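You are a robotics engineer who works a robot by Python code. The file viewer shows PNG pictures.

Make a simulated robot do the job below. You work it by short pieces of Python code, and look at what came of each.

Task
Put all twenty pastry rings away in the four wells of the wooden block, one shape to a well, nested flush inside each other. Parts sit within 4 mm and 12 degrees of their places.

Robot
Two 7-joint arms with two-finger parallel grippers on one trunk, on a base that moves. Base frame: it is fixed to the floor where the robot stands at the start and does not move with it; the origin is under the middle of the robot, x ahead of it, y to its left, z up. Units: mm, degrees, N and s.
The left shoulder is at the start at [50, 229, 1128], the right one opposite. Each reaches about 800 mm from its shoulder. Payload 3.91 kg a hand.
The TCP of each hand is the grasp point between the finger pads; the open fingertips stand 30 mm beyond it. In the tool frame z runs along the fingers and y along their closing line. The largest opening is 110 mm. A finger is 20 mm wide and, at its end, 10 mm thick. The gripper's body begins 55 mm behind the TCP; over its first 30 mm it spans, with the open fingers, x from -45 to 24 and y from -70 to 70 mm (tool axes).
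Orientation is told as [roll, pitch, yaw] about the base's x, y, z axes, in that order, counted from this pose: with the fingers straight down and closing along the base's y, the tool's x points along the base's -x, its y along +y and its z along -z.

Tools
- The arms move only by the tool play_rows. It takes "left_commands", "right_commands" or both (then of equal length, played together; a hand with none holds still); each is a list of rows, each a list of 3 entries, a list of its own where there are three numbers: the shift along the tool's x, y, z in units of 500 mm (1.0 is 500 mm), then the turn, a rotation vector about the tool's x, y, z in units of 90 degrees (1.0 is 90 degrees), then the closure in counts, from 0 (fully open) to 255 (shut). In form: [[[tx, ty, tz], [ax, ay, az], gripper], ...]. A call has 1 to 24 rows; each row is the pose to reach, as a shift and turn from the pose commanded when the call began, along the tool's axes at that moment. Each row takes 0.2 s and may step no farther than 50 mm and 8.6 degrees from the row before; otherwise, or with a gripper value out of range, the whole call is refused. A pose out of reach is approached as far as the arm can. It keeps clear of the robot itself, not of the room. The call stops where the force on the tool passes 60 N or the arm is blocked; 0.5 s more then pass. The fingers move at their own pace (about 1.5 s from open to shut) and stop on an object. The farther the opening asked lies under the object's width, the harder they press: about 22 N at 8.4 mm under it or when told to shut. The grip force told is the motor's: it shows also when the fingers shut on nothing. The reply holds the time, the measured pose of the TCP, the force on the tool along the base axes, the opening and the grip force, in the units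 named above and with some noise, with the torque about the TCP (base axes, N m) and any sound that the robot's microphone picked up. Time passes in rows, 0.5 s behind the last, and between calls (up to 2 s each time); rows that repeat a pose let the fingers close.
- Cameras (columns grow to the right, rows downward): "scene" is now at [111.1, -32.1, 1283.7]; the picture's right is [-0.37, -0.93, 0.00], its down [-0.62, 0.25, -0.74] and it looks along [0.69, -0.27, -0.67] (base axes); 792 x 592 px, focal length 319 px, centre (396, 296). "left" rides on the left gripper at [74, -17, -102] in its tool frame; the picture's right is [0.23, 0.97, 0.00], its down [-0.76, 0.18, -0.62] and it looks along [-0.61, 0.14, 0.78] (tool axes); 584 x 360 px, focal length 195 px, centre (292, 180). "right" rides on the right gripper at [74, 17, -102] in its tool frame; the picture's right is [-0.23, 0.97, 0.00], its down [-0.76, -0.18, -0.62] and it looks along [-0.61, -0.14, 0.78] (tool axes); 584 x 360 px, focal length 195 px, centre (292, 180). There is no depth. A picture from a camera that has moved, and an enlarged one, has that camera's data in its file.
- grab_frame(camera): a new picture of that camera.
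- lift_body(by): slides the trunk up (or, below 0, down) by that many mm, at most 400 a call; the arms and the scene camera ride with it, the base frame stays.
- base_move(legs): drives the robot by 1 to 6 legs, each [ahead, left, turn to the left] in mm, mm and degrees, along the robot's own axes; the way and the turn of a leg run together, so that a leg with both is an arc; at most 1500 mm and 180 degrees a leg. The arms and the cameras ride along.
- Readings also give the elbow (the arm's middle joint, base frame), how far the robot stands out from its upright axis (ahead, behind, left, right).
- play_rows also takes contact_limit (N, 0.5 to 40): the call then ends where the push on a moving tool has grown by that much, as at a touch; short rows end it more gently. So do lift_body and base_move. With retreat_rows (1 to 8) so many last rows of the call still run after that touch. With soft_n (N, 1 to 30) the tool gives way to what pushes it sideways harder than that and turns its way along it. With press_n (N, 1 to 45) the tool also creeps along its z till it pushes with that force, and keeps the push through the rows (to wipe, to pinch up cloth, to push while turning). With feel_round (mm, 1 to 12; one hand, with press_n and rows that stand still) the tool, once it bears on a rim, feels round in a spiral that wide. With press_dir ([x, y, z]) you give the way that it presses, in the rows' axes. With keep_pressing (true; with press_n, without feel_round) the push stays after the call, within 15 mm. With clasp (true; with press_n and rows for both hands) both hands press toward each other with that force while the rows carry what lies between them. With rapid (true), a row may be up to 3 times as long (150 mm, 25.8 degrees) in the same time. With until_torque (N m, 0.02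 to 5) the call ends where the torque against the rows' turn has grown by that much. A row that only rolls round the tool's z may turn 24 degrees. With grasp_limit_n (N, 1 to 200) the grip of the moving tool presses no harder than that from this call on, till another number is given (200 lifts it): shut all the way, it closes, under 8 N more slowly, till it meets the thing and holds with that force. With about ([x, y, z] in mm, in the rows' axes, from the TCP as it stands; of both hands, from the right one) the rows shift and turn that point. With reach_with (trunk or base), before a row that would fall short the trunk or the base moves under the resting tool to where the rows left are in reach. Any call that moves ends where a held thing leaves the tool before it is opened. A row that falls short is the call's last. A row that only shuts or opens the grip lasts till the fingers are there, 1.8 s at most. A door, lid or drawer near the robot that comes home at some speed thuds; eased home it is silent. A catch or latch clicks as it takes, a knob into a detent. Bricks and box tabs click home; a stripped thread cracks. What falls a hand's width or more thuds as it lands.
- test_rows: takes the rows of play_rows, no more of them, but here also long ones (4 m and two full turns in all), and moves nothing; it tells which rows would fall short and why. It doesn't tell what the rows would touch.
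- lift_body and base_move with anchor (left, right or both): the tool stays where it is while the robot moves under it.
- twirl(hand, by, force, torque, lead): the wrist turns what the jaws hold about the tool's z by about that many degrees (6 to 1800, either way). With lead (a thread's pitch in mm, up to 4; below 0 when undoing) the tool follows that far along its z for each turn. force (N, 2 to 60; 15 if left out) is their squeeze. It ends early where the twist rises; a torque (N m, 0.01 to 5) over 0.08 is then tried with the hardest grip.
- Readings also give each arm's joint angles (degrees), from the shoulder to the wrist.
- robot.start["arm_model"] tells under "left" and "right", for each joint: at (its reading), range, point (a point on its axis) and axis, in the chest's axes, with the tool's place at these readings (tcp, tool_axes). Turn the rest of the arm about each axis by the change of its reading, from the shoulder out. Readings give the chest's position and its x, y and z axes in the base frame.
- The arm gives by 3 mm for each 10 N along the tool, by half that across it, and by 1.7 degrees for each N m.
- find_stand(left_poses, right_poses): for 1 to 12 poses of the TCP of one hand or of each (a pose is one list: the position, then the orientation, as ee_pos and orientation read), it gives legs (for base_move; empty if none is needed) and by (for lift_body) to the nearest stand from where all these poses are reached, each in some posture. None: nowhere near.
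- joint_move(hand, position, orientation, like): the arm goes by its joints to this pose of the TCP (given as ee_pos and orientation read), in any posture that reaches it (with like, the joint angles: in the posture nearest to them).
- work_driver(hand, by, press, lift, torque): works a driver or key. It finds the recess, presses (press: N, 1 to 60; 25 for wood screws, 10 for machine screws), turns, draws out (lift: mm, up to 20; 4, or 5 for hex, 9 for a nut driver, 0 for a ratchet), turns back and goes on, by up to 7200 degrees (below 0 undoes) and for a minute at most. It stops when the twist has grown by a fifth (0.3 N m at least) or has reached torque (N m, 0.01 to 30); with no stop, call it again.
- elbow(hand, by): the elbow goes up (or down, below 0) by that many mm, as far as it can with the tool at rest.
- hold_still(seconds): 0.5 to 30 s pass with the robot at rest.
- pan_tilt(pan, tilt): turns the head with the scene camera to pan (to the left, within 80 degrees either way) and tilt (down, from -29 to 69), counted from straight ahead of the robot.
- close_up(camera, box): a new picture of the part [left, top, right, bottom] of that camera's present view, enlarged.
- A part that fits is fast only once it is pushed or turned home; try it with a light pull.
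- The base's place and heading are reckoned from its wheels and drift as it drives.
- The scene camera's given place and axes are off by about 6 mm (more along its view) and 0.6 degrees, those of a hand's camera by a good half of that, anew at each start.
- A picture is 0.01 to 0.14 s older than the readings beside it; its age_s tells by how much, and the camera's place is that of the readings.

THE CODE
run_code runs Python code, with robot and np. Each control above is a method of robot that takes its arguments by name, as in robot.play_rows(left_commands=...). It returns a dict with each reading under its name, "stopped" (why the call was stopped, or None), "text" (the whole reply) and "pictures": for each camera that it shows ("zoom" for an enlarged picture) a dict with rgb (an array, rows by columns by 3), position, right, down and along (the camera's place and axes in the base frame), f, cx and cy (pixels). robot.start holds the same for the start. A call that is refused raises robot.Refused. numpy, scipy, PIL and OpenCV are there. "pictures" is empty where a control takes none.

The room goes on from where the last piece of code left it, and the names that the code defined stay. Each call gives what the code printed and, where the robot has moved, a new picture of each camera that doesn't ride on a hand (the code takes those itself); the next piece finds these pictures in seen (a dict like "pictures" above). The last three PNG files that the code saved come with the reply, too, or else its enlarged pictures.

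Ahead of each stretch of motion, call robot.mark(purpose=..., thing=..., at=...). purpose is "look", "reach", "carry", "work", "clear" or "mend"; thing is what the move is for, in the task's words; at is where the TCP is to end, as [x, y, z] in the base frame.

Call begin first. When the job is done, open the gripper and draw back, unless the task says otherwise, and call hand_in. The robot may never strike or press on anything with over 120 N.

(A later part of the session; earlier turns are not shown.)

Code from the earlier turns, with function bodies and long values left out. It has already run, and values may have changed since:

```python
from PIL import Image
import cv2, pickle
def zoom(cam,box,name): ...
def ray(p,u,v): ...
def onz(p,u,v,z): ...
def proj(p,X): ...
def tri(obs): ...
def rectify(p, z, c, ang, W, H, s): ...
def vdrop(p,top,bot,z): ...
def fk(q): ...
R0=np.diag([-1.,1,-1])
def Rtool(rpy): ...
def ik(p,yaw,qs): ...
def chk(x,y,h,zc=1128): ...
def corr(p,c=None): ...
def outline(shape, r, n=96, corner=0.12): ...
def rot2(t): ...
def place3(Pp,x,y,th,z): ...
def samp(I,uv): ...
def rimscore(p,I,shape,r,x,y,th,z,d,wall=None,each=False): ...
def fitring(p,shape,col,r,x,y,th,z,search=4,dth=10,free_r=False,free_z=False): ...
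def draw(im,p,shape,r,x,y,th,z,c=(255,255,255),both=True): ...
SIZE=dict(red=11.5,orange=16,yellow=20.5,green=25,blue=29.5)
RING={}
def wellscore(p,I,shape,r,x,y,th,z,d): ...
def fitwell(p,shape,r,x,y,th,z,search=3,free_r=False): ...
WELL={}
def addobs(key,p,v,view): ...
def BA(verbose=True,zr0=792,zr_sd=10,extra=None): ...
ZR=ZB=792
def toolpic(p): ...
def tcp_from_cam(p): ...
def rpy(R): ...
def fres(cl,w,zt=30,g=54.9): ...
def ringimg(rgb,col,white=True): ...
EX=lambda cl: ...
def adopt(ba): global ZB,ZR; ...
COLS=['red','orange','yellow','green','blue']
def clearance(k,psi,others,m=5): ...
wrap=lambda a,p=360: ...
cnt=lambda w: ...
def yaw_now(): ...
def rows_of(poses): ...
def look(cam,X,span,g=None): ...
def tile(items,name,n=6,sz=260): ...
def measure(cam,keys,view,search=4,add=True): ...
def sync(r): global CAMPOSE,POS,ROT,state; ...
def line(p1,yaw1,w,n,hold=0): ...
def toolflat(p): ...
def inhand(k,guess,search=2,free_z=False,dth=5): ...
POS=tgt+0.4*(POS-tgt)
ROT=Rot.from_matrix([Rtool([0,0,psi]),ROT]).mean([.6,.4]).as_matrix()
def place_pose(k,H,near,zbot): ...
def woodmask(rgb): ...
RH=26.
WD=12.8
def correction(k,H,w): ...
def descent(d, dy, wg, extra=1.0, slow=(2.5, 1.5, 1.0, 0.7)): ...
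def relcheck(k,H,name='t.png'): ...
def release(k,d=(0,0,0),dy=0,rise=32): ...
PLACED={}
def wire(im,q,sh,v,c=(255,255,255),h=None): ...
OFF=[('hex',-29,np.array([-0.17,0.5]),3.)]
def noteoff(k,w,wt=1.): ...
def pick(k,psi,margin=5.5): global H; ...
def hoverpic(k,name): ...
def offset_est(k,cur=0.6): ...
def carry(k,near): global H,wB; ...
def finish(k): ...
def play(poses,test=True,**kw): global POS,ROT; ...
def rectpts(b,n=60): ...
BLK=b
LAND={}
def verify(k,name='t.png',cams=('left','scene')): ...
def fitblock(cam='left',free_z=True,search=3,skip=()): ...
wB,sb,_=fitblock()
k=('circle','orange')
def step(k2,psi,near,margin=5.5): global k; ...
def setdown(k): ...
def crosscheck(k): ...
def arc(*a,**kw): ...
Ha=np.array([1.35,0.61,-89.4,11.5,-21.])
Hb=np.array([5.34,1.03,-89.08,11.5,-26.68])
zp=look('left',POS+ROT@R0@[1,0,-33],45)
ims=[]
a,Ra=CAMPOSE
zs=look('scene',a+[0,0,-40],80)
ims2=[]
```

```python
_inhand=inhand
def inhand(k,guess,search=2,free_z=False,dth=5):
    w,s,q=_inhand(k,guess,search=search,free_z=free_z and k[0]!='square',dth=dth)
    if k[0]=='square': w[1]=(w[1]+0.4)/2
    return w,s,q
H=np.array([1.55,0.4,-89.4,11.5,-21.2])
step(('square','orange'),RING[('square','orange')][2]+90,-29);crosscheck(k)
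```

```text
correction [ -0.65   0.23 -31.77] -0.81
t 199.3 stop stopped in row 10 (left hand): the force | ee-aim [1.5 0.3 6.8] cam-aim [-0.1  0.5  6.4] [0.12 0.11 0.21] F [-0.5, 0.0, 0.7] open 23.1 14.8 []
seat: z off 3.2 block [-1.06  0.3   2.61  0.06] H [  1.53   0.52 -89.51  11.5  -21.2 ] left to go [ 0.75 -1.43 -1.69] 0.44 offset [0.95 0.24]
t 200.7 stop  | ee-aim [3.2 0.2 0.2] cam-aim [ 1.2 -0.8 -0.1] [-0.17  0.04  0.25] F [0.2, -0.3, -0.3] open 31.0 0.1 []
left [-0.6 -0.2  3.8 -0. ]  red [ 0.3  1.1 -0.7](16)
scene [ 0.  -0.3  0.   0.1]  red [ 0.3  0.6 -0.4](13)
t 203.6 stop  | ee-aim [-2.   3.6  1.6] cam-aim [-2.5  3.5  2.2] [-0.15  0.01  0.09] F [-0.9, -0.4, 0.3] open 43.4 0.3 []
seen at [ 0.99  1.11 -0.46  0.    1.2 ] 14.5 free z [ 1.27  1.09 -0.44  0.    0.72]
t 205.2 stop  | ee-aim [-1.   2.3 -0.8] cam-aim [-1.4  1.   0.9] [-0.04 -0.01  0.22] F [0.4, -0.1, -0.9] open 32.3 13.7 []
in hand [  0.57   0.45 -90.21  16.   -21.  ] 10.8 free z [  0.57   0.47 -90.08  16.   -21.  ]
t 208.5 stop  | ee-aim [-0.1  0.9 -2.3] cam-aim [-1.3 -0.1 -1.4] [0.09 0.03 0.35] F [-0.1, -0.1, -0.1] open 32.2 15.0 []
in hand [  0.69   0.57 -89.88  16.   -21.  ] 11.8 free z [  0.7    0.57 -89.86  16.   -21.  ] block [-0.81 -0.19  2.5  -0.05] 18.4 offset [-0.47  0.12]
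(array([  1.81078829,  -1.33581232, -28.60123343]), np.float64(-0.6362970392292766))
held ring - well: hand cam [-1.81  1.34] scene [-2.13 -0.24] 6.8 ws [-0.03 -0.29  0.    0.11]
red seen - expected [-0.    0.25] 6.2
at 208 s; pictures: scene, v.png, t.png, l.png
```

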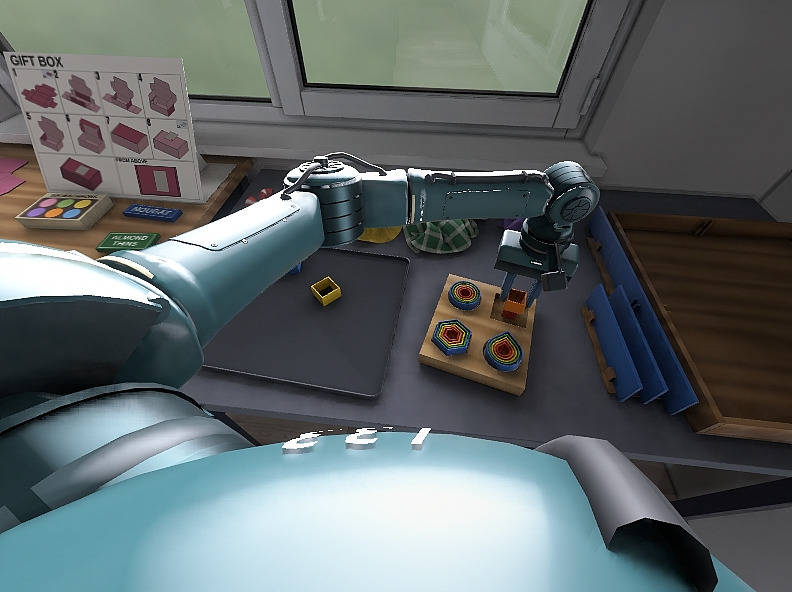

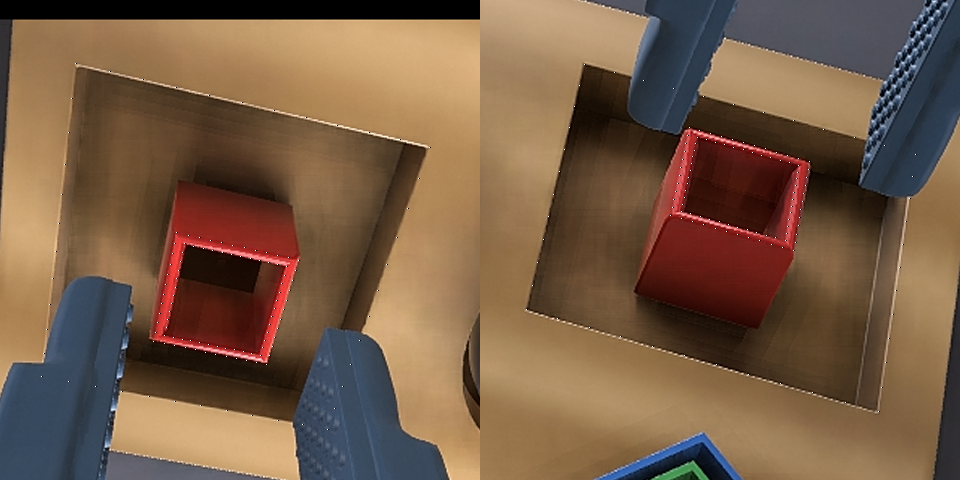

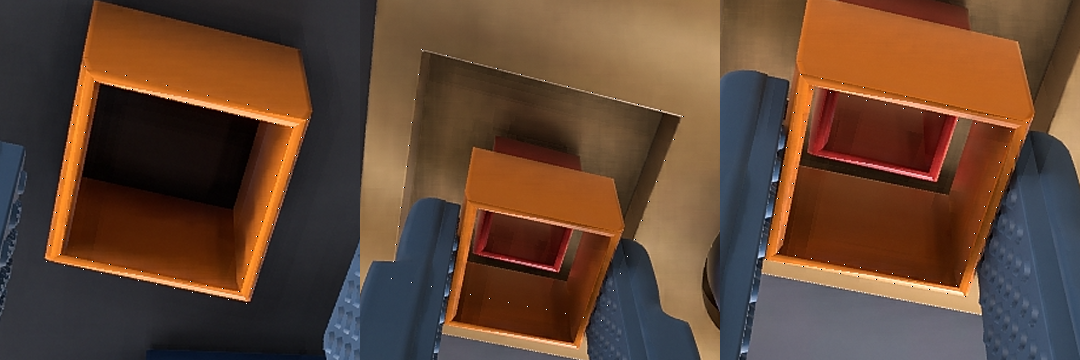

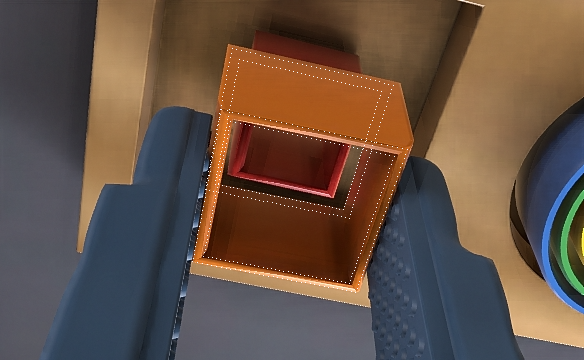

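```python
def sceneover(k,name='s.png'):
    a,Ra=CAMPOSE;ws=fitblock('scene',free_z=False,search=1)[0]
    rc=a+Ra@R0@H[[0,1,4]]-wB[:3]+ws[:3];zs=look('scene',rc+[0,0,-18],80);q=corr(zs);c=proj(q,rc+[0,0,-18]).astype(int)
    l,t=max(0,c[0]-170),max(0,c[1]-140);im=cv2.resize(zs['rgb'][t:t+280,l:l+340],None,fx=3,fy=3,interpolation=cv2.INTER_CUBIC)
    q=dict(q);q['f']*=3;q['cx']=(q['cx']-l)*3;q['cy']=(q['cy']-t)*3
    wire(im,q,k[0],np.array([rc[0],rc[1],rpy(Ra)[2]+H[2]-wB[3],SIZE[k[1]],rc[2]]))
    i=COLS.index(k[1])
    if i:
        e=PLACED[(k[0],COLS[i-1])];W=WELL[k[0]];wire(im,q,k[0],np.array([W[0]+ws[0]+e[0],W[1]+ws[1]+e[1],W[2]+e[2],SIZE[COLS[i-1]],ZB-WD+RH]),(0,255,255))
    Image.fromarray(im).save(name)
sceneover(k)
```

```text
at 208 s; pictures: s.png
```

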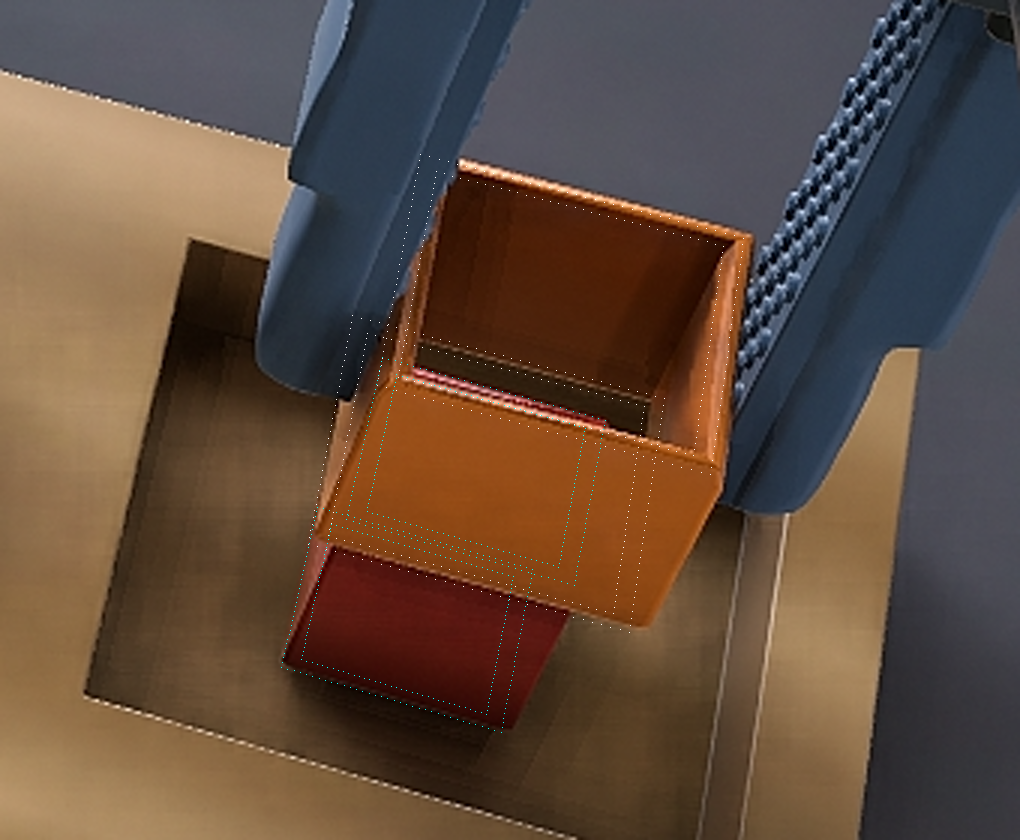

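```python
def descent(d,dy,wg,extra=1.0,slow=(2.5,1.5,1.0,0.7)):
    y1=yaw_now()+dy;R1=Rtool([0,0,y1]);tot=-d[2]+extra;rest=tot-sum(slow)
    z0=float(np.clip(-d[2]-RH-4,0,2))
    n=int(np.ceil((rest-z0)/4.8));zs=[z0]+list(z0+(rest-z0)*np.arange(1,n+1)/n);zs+=list(rest+np.cumsum(slow))
    if z0<1: zs=[z0,z0+1.5]+zs[1:]
    return [(POS+[d[0],d[1],-z_],R1,wg) for z_ in zs]
def carry(k,near):
    global H,wB
    p1,y1=place_pose(k,H,near,ZB-WD+RH+8.5);wg=2*SIZE[k[1]]-6
    i=COLS.index(k[1])
    if i>0: p1[:2]+=0.5*PLACED[(k[0],COLS[i-1])][:2]
    p1[:2]-=np.mean([o[2] for o in OFF[-4:]],0)
    robot.mark(purpose='carry',thing='%s %s pastry ring to the %s well'%(k[1],k[0],k[0]),at=[float(p1[0]),float(p1[1]),float(p1[2]-RH-8)])
    r=play(arc(p1,y1,wg,wg,up=30,h0=40,h1=30))
    assert not r['stopped']
    H2,s,q=inhand(k,H,search=1,dth=0)
    wB,sb,it=fitblock();print('in hand',H2.round(2),round(s,1),'block',wB.round(2),round(float(sum(sb.values())),1),'offset',noteoff(k,wB).round(2))
    assert np.linalg.norm(H2[:2]-H[:2])<1.5,'slipped?'
    H=H2
    return [i for i in it if i[1]==k[0]]+[(q,k[0],H)]
H[1]=0.3
step(('square','yellow'),RING[('square','yellow')][2],-29);crosscheck(k);sceneover(k,'t.png')
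```

```text
correction [  1.5   -0.47 -28.6 ] -0.88
t 211.4 stop  | ee-aim [ 0.8  0.3 -0.3] cam-aim [ 0.   0.1 -0.8] [0.05 0.04 0.26] F [-0.7, -0.7, 0.4] open 32.2 15.1 []
seat: z off -2.0 block [-0.73 -0.07  1.14  0.01] H [  0.6    0.55 -90.03  16.   -21.  ] left to go [-0.82 -0.94  0.68] 0.54 offset [0.77 0.19]
t 212.9 stop  | ee-aim [ 0.1 -0.2  1.4] cam-aim [ 0.3 -0.6  0.1] [0.07 0.04 0.21] F [-0.3, 0.0, -0.5] open 40.0 0.1 []
left [-0.  -0.9  2.2 -0.1]  red [ 0.2  1.1 -0.3](17) orange [-0.8  1.6 -0.6](14)
scene [-0.  -0.2  0.   0.1]  red [ 0.2  0.7 -0.2](14) orange [-0.9  1.  -0.3](10)
t 215.7 stop  | ee-aim [ 0.3  1.4 -0.4] cam-aim [-0.1  0.1 -1.1] [ 0.   -0.12 -0.05] F [-0.4, 0.7, -0.6] open 52.0 0.1 []
seen at [ 0.24 -1.11 -0.21  0.    1.2 ] 16.4 free z [ 0.75 -1.56 -0.31  0.   -0.08]
t 217.8 stop  | ee-aim [ 0.3  1.8 -0.2] cam-aim [-0.6  0.7 -0.2] [ 0.09 -0.03  0.23] F [-1.0, 0.0, 0.5] open 41.2 12.8 []
in hand [  0.8    0.22   0.06  20.5  -21.  ] 14.2 free z [  0.82   0.21   0.16  20.5  -21.  ]
t 220.7 stop  | ee-aim [0.7 0.3 0.9] cam-aim [0.6 0.3 0.9] [-0.14 -0.2  -0.16] F [0.7, -0.5, -0.4] open 41.2 13.0 []
in hand [  0.8    0.45  -0.19  20.5  -21.  ] 13.0 block [-0.23 -1.17  1.31  0.01] 16.2 offset [0.82 1.46]
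(array([  0.24122623,  -2.50632673, -34.10958614]), np.float64(0.5010610641973727))
held ring - well: hand cam [-0.24  2.51] scene [-0.02  1.63] 8.5 ws [-0.06 -0.3   0.    0.12]
red seen - expected [-0.55  0.37] 6.3
orange seen - expected [-0.47  0.01] 6.8
at 221 s; pictures: scene, v.png, l.png, t.png
```

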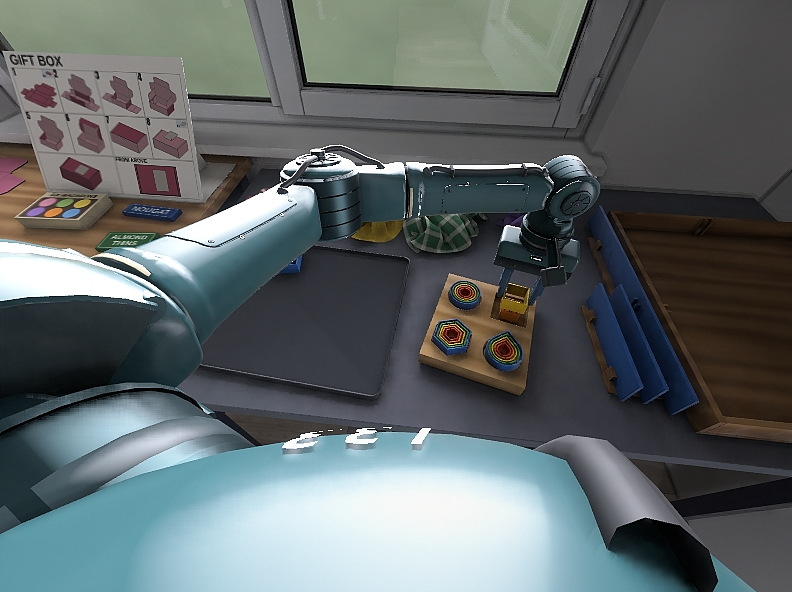

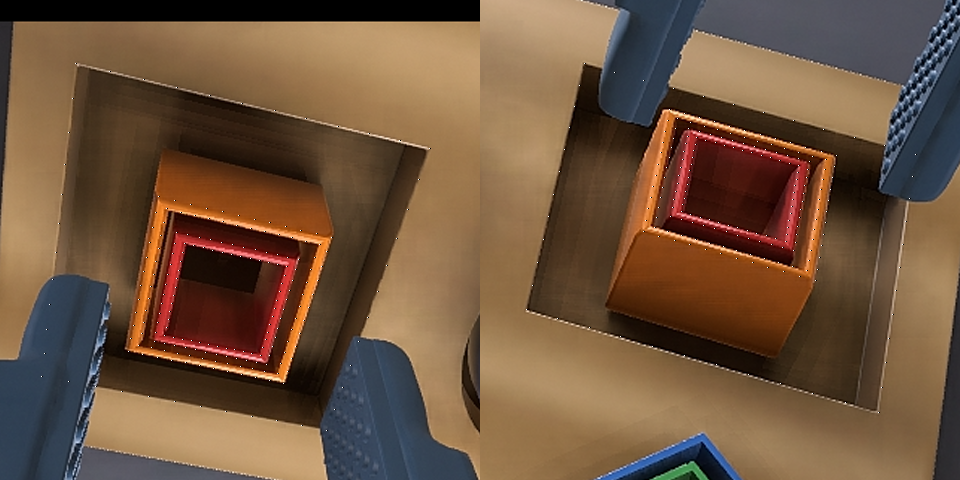

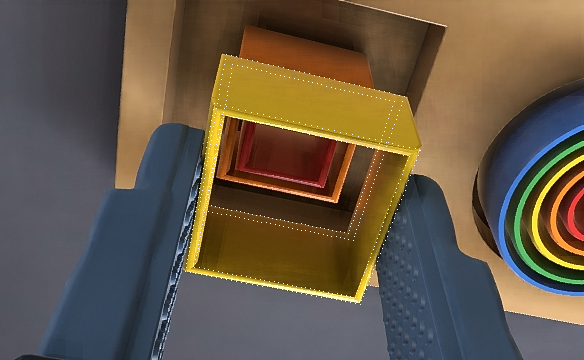

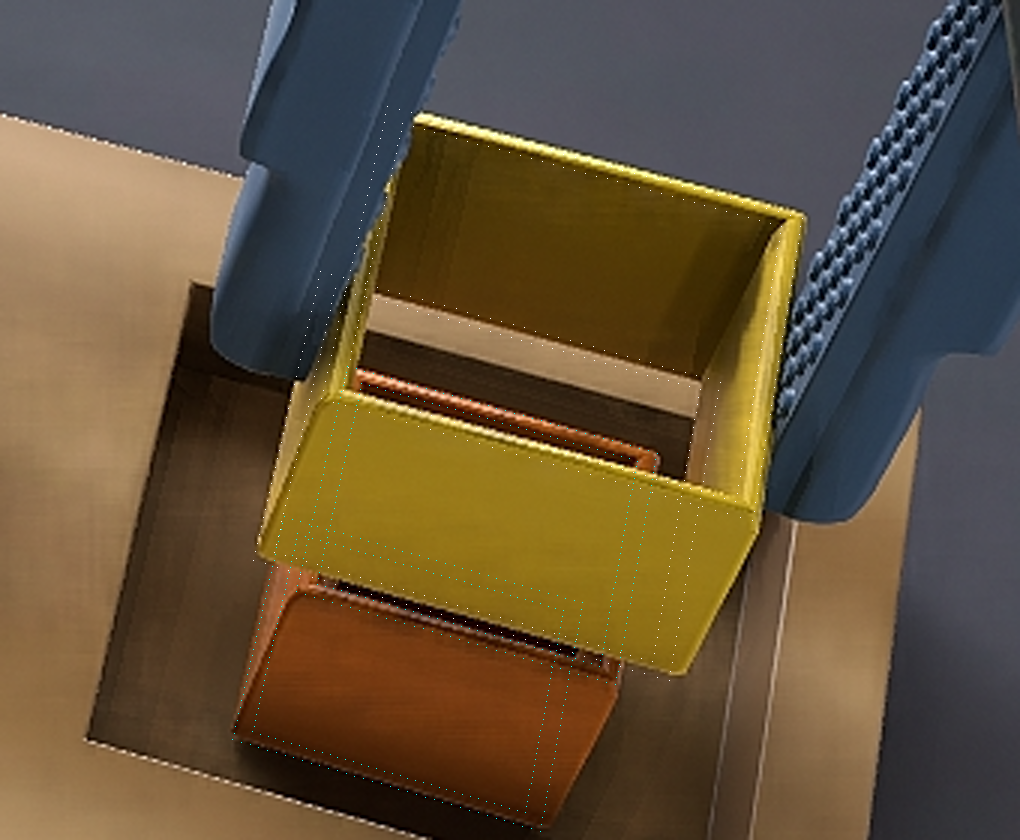

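```python
step(('square','green'),RING[('square','green')][2],-29);crosscheck(k);sceneover(k,'t.png')
```

```text
correction [ -0.12  -1.22 -34.11] 0.28
t 223.2 stop stopped in row 10 (left hand): the force | ee-aim [0.7 1.6 5. ] cam-aim [-0.6  0.5  5.2] [-0.19 -0.08  0.  ] F [-0.4, 0.0, -0.1] open 41.2 13.0 []
seat: z off 1.6 block [-1.06 -0.05  2.67  0.16] H [  0.77   0.34   0.11  20.5  -21.  ] left to go [ 0.8  -0.31 -0.27] -0.1 offset [0.5  0.56]
t 224.7 stop  | ee-aim [ 0.4 -1.  -0.4] cam-aim [-0.2 -0.5 -0.6] [-0.2  -0.12  0.08] F [0.0, -0.1, 0.0] open 49.4 0.0 []
left [-1.   0.6  1.9 -0. ]  red [ 0.2  1.1 -0.4](17) orange [ 0.2  0.9 -0.2](15) yellow [-0.2  0.3  0.2](17)
scene [ 0.  -0.3  0.   0.1]  red [ 0.1  0.8 -0.2](14) orange [-0.   0.2 -0. ](12) yellow [-0.2  0.1  0.1](14)
t 228.5 stop  | ee-aim [-0.6  1.3  1.9] cam-aim [-0.5  1.4  0.9] [ 0.21 -0.09  0.4 ] F [0.5, 0.1, -0.3] open 61.2 0.1 []
seen at [ 1.62 -0.91 -0.09  0.    1.2 ] 12.7 free z [ 1.67 -0.93 -0.09  0.    1.08]
t 231.0 stop  | ee-aim [-0.5  2.2  1.5] cam-aim [-0.9  0.5 -0.3] [ 0.21 -0.08  0.15] F [0.5, -0.3, 0.5] open 50.4 13.3 []
in hand [ -0.06   0.31   0.48  25.   -21.  ] 11.1 free z [ -0.07   0.32   0.52  25.   -21.  ]
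t 235.0 stop  | ee-aim [0.5 1.5 0.5] cam-aim [ 1.1  1.  -0.5] [-0.02 -0.38  0.14] F [-0.4, -0.4, -0.5] open 50.4 13.5 []
in hand [ -0.03   0.41   0.49  25.   -21.  ] 12.1 block [ 0.5   1.58  1.67 -0.04] 15.0 offset [ 0.65 -0.57]
(array([ -0.32845026,   1.03797642, -32.32183371]), np.float64(-0.14790639046726994))
held ring - well: hand cam [ 0.33 -1.04] scene [ 0.71 -1.73] 9.1 ws [ 0.04 -0.22  0.    0.15]
red seen - expected [-0.38  0.49] 4.6
orange seen - expected [ 2.04 -1.19] 4.4
yellow seen - expected [-0.23 -0.06] 7.1
at 235 s; pictures: scene, v.png, l.png, t.png
```

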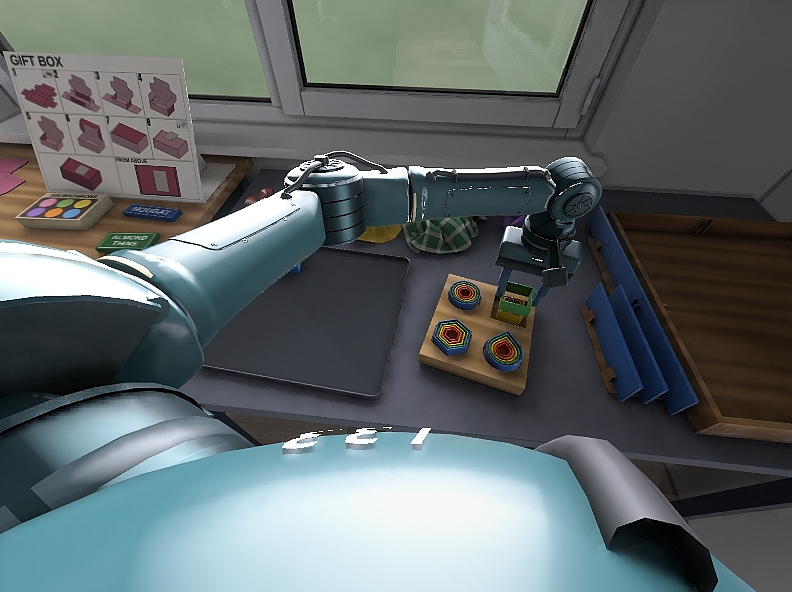

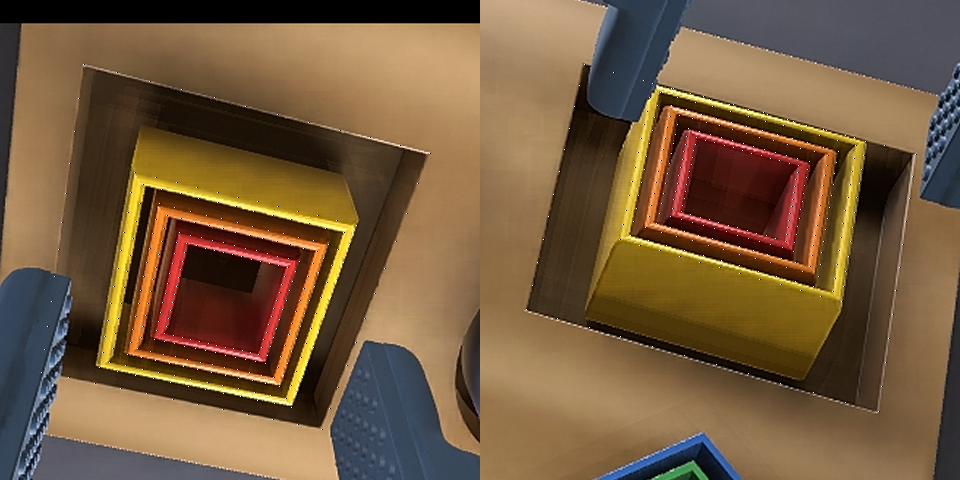

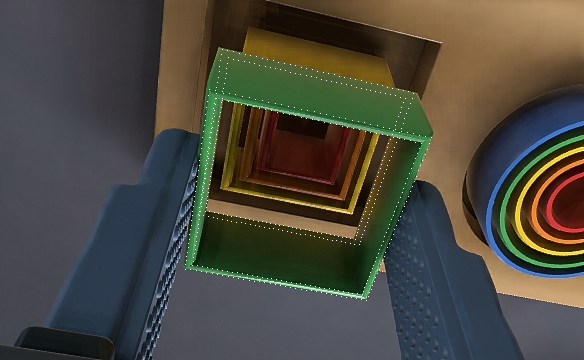

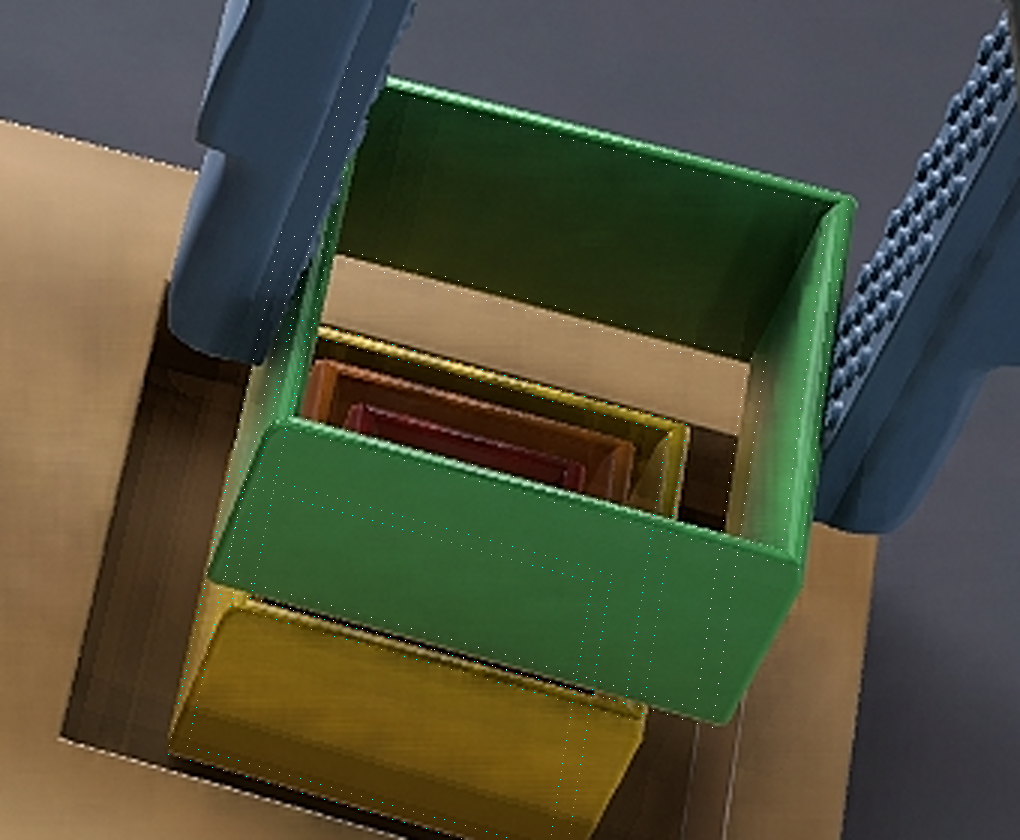

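```python
step(('square','blue'),RING[('square','blue')][2]+90,-29);crosscheck(k);sceneover(k,'t.png')
```

```text
correction [ -0.43   0.81 -32.32] -0.08
t 238.1 stop stopped in row 13 (left hand): the force | ee-aim [0.  1.3 2.6] cam-aim [0.8 0.9 2.9] [-0.01 -0.25  0.23] F [0.1, 1.0, 0.9] open 50.4 13.3 []
seat: z off 0.9 block [-0.34  0.94  2.14  0.19] H [ -0.11   0.36   0.44  25.   -21.  ] left to go [-0.25 -0.37 -0.39] 0.11 offset [1.13 0.  ]
t 239.6 stop  | ee-aim [1.8 0.2 1. ] cam-aim [0.2 0.6 0.4] [-0.04 -0.34  0.21] F [0.0, 0.7, 0.2] open 58.0 0.1 []
left [-0.8  0.4  2.3 -0. ]  red [ 0.2  1.  -0.3](17) orange [0.3 0.8 0.1](15) yellow [-0.2  0.3  0.3](18) green [ 0.6  0.3 -0.1](15)
scene [-0.  -0.2  0.   0.1]  red [ 0.2  0.7 -0.2](14) orange [-0.   0.2  0.4](12) yellow [-0.2  0.1  0.1](15) green [ 0.6  0.2 -0. ](13)
t 242.8 stop  | ee-aim [-0.   1.8  2.7] cam-aim [-0.1  2.1  3.8] [0.06 0.17 0.13] F [-0.5, -0.2, 0.1] open 70.2 0.1 []
seen at [ 1.21  0.26 -0.14  0.    1.2 ] 13.3 free z [ 1.28  0.27 -0.13  0.    0.99]
t 244.9 stop  | ee-aim [0.  1.4 2.9] cam-aim [-1.   0.3  2.4] [0.21 0.16 0.24] F [0.5, 0.2, -0.6] open 59.0 13.7 []
in hand [  1.61   0.2  -90.15  29.5  -21.  ] 10.0 free z [  1.46   0.2  -89.88  29.5  -21.  ]
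t 248.4 stop  | ee-aim [ 2.6 -1.1 -0.9] cam-aim [ 2.2 -2.1 -0.6] [-0.09  0.15  0.2 ] F [0.6, 0.0, 0.1] open 59.0 12.8 []
in hand [  1.51   0.53 -89.8   29.5  -21.  ] 11.0 block [ 0.21 -0.89  2.56 -0.01] 13.9 offset [ 2.01 -1.26]
(array([ -1.62615005,   1.20962896, -31.31327114]), np.float64(-0.36273715728850675))
held ring - well: hand cam [ 1.63 -1.21] scene [ 2.06 -2.31] 9.7 ws [ 0.01 -0.18  0.    0.13]
red seen - expected [-0.15  0.44] 6.4
orange seen - expected [ 1.64 -0.83] 5.9
yellow seen - expected [-0.95  0.5 ] 6.6
green seen - expected [-0.51  0.13] 7.6
at 248 s; pictures: scene, v.png, l.png, t.png
```

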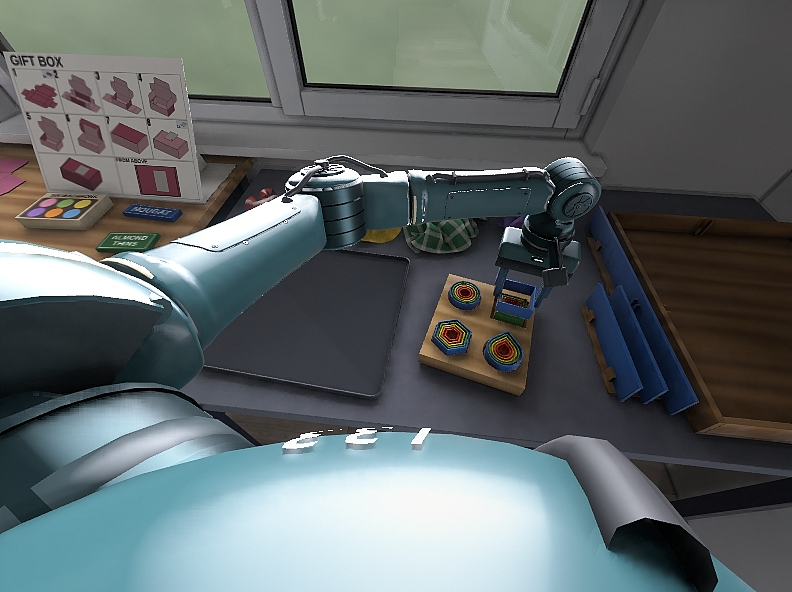

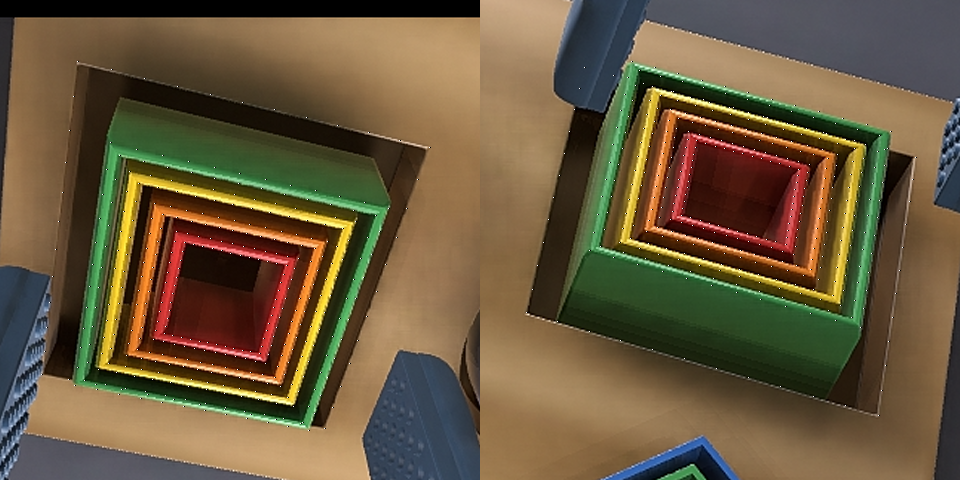

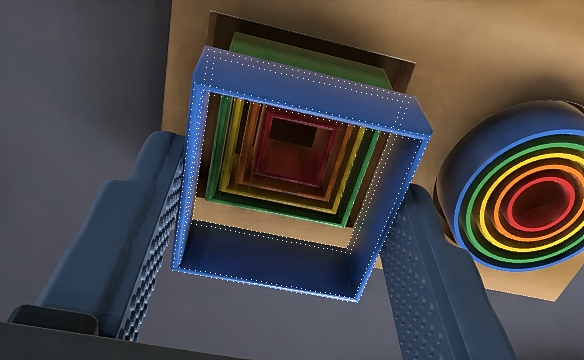

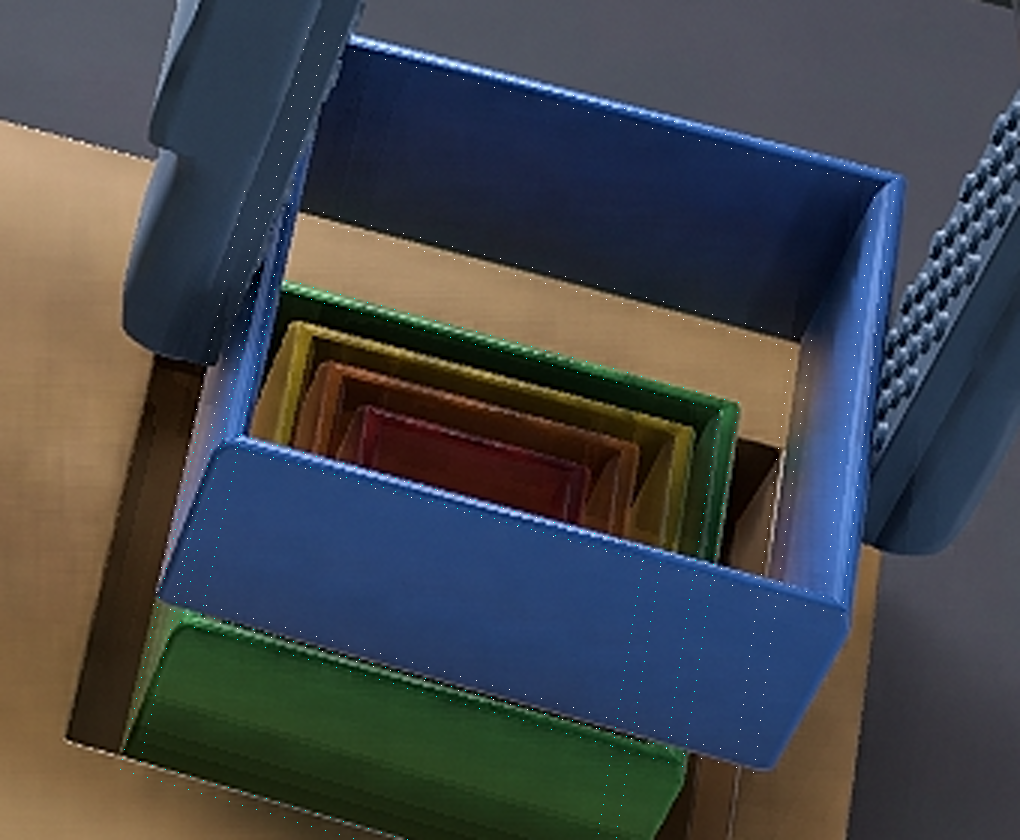

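```python
H[1]=0.35
d2=setdown(k)
Image.fromarray(hoverpic(k,'')).save('l.png')
wo=2*SIZE[k[1]]+8
p=POS.copy();ps=[(p,ROT.copy(),wo)]
end=np.array([470,-600,1000.])
ps+=[(a_,R_,wo if (a_[2]-p[2])<35 else 110) for a_,R_,w_ in arc(end,yaw_now(),wo,wo,up=35,h0=70,h1=-10)]
robot.mark(purpose='clear',thing='blue square pastry ring and the wooden block',at=[float(x) for x in end])
play(ps)
z=look('scene',[BLK[0],BLK[1],ZB],230);Image.fromarray(z['rgb']).save('s.png')
z=look('left',[BLK[0],BLK[1],ZB],260);Image.fromarray(z['rgb']).save('t.png')
```

```text
correction [ -0.89   0.98 -31.31] -0.38
t 251.2 stop stopped in row 12 (left hand): the force | ee-aim [1.6 1.  3.7] cam-aim [ 1.  -0.4  3.6] [-0.04  0.12  0.18] F [-0.6, 0.8, -0.3] open 59.0 13.3 []
seat: z off 1.6 block [-0.4  -0.12  2.8   0.14] H [  1.69   0.51 -90.18  29.5  -21.  ] left to go [-0.26 -0.65 -1.33] 0.58 offset [ 1.36 -0.28]
t 253.9 stop  | ee-aim [-1.4  0.3  2.1] cam-aim [-2.4 -0.3  1.5] [-0.19  0.04  0.12] F [-0.2, -0.1, 0.2] open 109.9 0.1 []
at 254 s; pictures: scene, l.png, s.png, t.png
```

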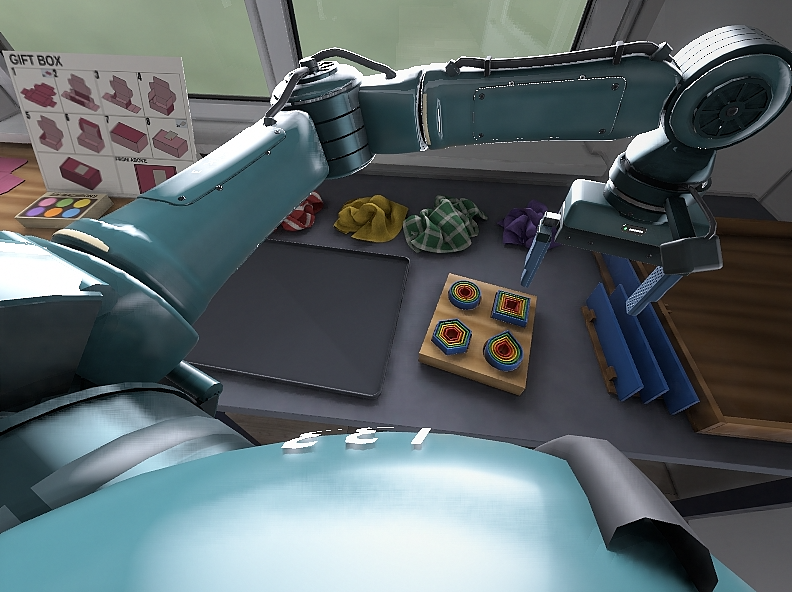

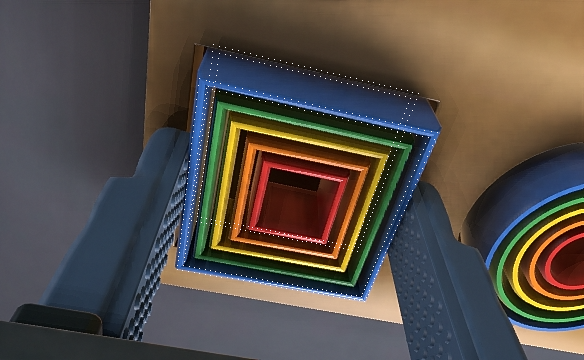

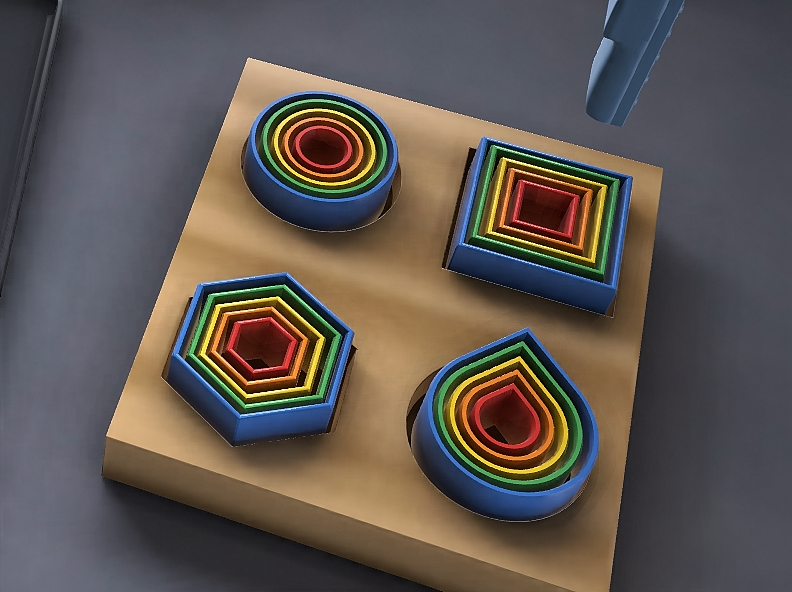

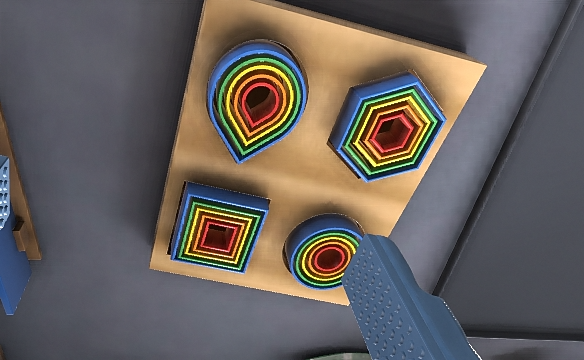

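```python
for c in COLS: PLACED.setdefault(('square',c),np.zeros(3))
sv=dict(LAND);LAND.clear()
ws=fitblock('scene',free_z=False,search=1)[0];LAND.update(sv);wl=fitblock('left')[0];print(ws.round(2),wl.round(2))
items=[]
for sh,W in WELL.items():
    zt=ZB-WD+RH;qs=corr(look('scene',[W[0],W[1],zt],105));ql=corr(look('left',[W[0],W[1],zt],105));ms=[]
    cl=POS[:2]+rot2(wl[3])@(W[:2]-POS[:2])+wl[:2]
    for c in COLS:
        a,s1=fitring(qs,sh,c,SIZE[c],W[0]+ws[0],W[1]+ws[1],W[2],zt,search=2,dth=0)
        b,s2=fitring(ql,sh,c,SIZE[c],cl[0],cl[1],W[2],zt+wl[2],search=2,dth=0)
        ea=a[:2]-W[:2]-ws[:2];eb=b[:2]-cl
        da=(a[[0,1,4]]-qs['position']);da=da[:2]/da[2];db=(b[[0,1,4]]-ql['position']);db=db[:2]/db[2]
        dz=(eb-ea)@(da-db)/((da-db)@(da-db))
        print(sh,c,'scene',ea.round(1),'hand',eb.round(1),'off %.1f'%max(np.linalg.norm(ea),np.linalg.norm(eb)),'turn %.1f'%(a[2]-W[2]),'dz %.1f'%dz,round(s1),round(s2));ms.append((sh,a))
    items.append((qs,ms))
tile(items,'t.png',n=2,sz=520)
```

```text
[ 2.26 -1.45  0.   -0.01] [-1.37 -0.16  0.85 -0.  ]
circle red scene [0.3 1.4] hand [0.1 1.4] off 1.5 turn 0.0 dz -0.1 17 18
circle orange scene [-0.   1.9] hand [-0.   1.4] off 1.9 turn 0.0 dz -0.9 9 17
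circle yellow scene [0.4 1. ] hand [0.2 0.9] off 1.0 turn 0.0 dz -0.1 17 17
circle green scene [1.2 0.7] hand [1.  0.6] off 1.4 turn 0.0 dz -0.0 17 14
circle blue scene [1.1 1. ] hand [1.1 0.8] off 1.5 turn 0.0 dz -0.4 15 14
square red scene [-0.3  0.5] hand [-0.1  1.2] off 1.2 turn -0.2 dz 1.4 14 17
square orange scene [-0.6 -0. ] hand [-0.1  1. ] off 1.0 turn 0.1 dz 1.9 13 17
square yellow scene [-0.7 -0.1] hand [-0.5  0.5] off 0.7 turn 0.1 dz 1.2 16 19
square green scene [-0.   0.1] hand [0.2 0.7] off 0.7 turn -0.3 dz 1.2 15 17
square blue scene [-1.   0.3] hand [-0.9  0.9] off 1.3 turn -0.1 dz 1.3 13 17
hex red scene [-1.1  1.9] hand [-0.2  1.6] off 2.2 turn -0.2 dz -0.8 16 17
hex orange scene [-1.3  2.9] hand [-1.   2.9] off 3.2 turn -0.7 dz -0.1 15 14
hex yellow scene [-1.8  1.8] hand [-0.7  1.3] off 2.5 turn -0.2 dz -1.1 18 19
hex green scene [-1.2  0.7] hand [-0.3  0.5] off 1.4 turn -0.5 dz -0.7 17 19
hex blue scene [-0.3  1.1] hand [0.6 0.7] off 1.1 turn -0.5 dz -0.9 16 18
drop red scene [-1.2  0.9] hand [-0.1  1.2] off 1.5 turn 0.3 dz -0.2 16 18
drop orange scene [-1.5  0.8] hand [-0.4  1. ] off 1.7 turn -0.6 dz -0.3 17 18
drop yellow scene [-2.   0.7] hand [-0.9  0.9] off 2.1 turn 0.4 dz -0.3 19 21
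drop green scene [-1.6  0.1] hand [-0.5  0.4] off 1.6 turn 0.7 dz -0.2 16 18
drop blue scene [-1.6 -0.8] hand [-0.6 -0.6] off 1.8 turn 0.6 dz -0.3 15 18
at 254 s; pictures: t.png
```

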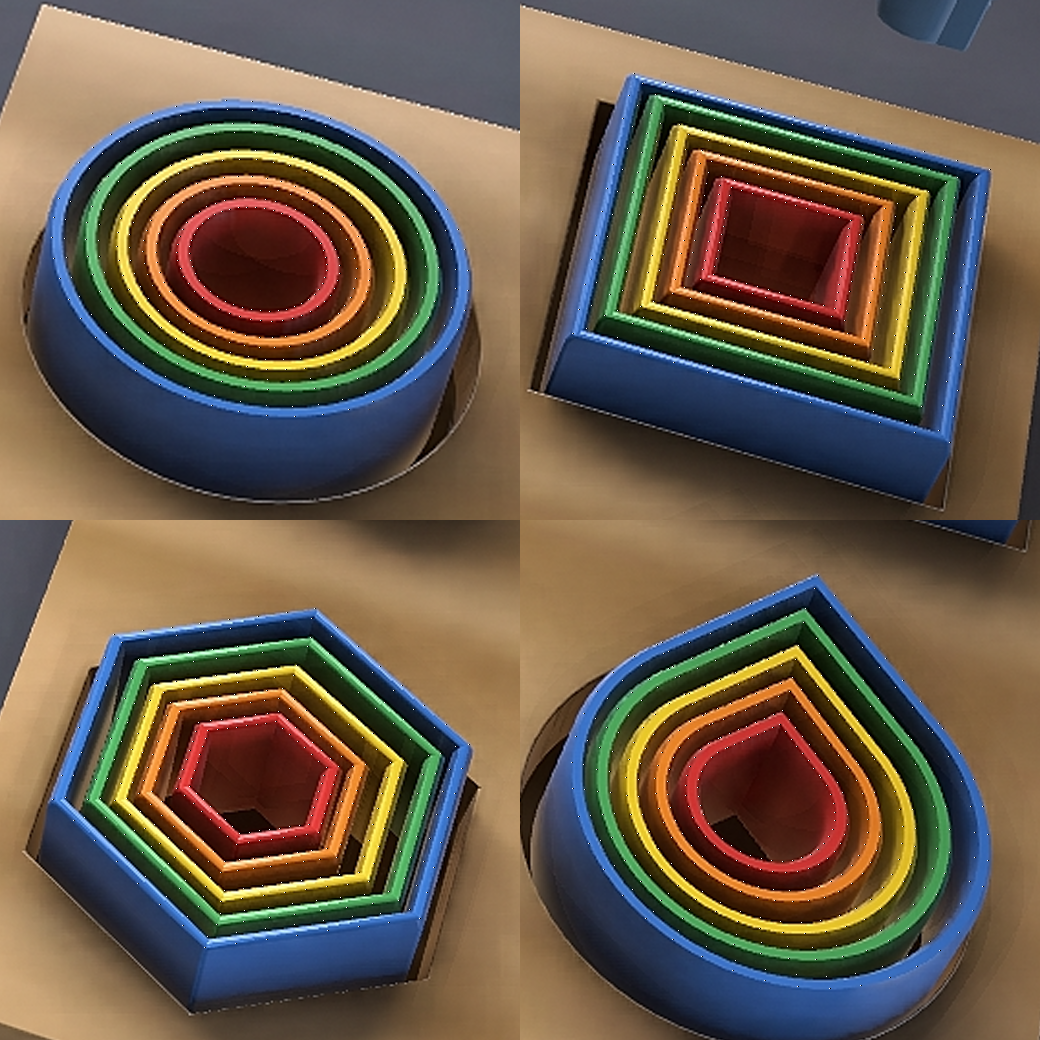

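```python
LAND.clear();w3,s3,_=fitblock('scene',free_z=True,search=3);LAND.update(sv);print(w3.round(2),s3)
W=WELL['hex'];zt=ZB+w3[2]-WD+RH;c0=BLK[:2]+rot2(w3[3])@(W[:2]-BLK[:2])+w3[:2]
zs=look('scene',[W[0],W[1],zt],105);qs=corr(zs)
for c in COLS:
    a,s1=fitring(qs,'hex',c,SIZE[c],c0[0],c0[1],W[2],zt,search=3,dth=0);print(c,(a[:2]-c0).round(1))
c=proj(qs,[c0[0],c0[1],zt-8]).astype(int);l,t=c[0]-150,c[1]-125
im=cv2.resize(zs['rgb'][t:t+250,l:l+300],None,fx=4,fy=4,interpolation=cv2.INTER_CUBIC);q=dict(qs);q['f']*=4;q['cx']=(q['cx']-l)*4;q['cy']=(q['cy']-t)*4
for u_,v_ in proj(q,place3(outline('hex',W[3],144,0)[0],c0[0],c0[1],W[2]+w3[3],ZB+w3[2])): cv2.circle(im,(int(u_),int(v_)),1,(0,255,255),-1)
Image.fromarray(im).save('s.png')
```

```text
[-0.04 -0.13  2.63 -0.06] {'e0': 1.4, 'e1': 1.8, 'e2': 1.2, 'e3': 1.3, 'e4': 1.9, 'e5': 1.8, 'e6': 1.7, 'e7': 1.4}
red [-0.4  1.3]
orange [-0.7  2.3]
yellow [-1.1  1.2]
green [-0.5  0.1]
blue [0.3 0.4]
at 254 s; pictures: s.png
```

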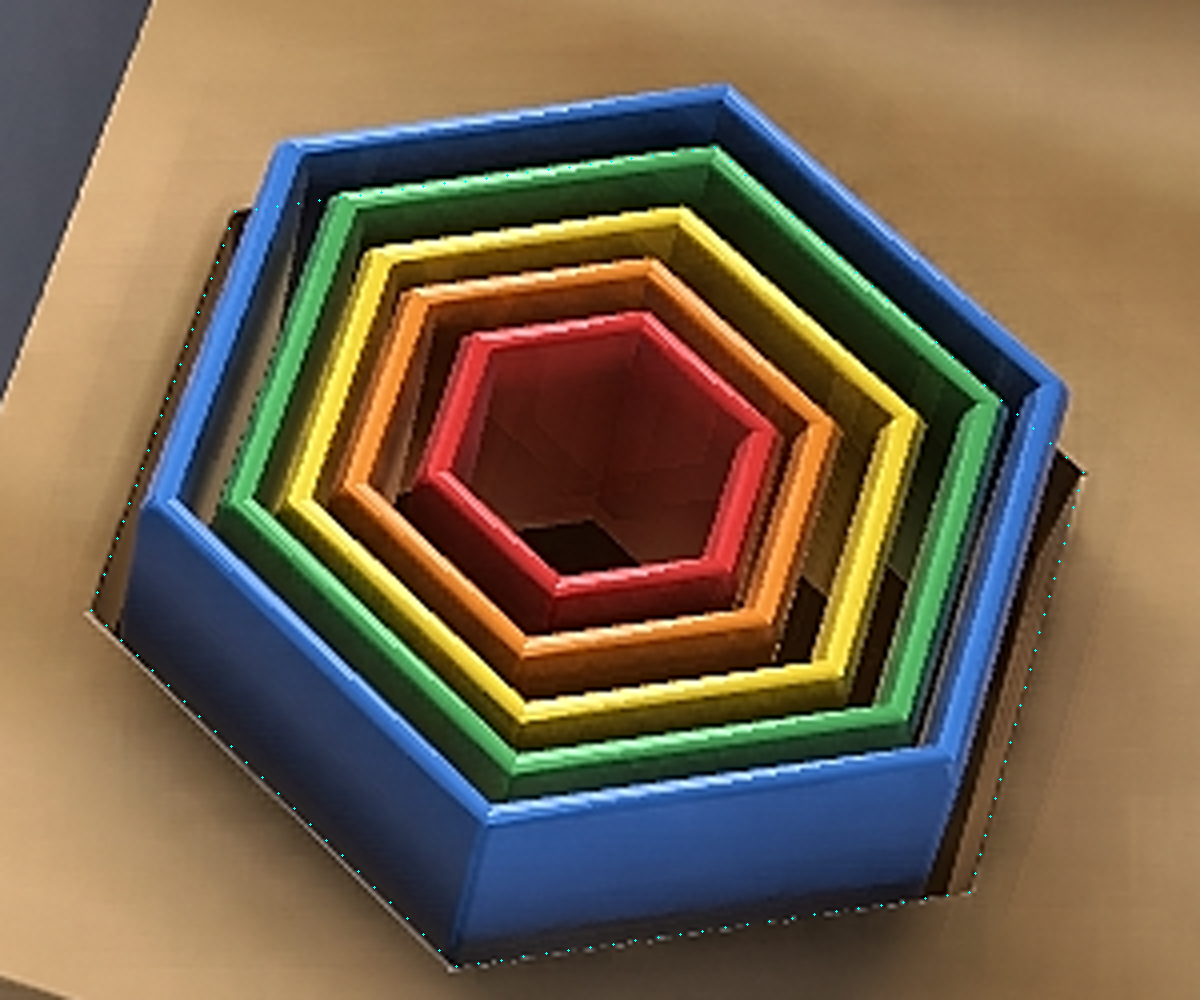

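Request:
hand_in()

```text
Handed in.
```

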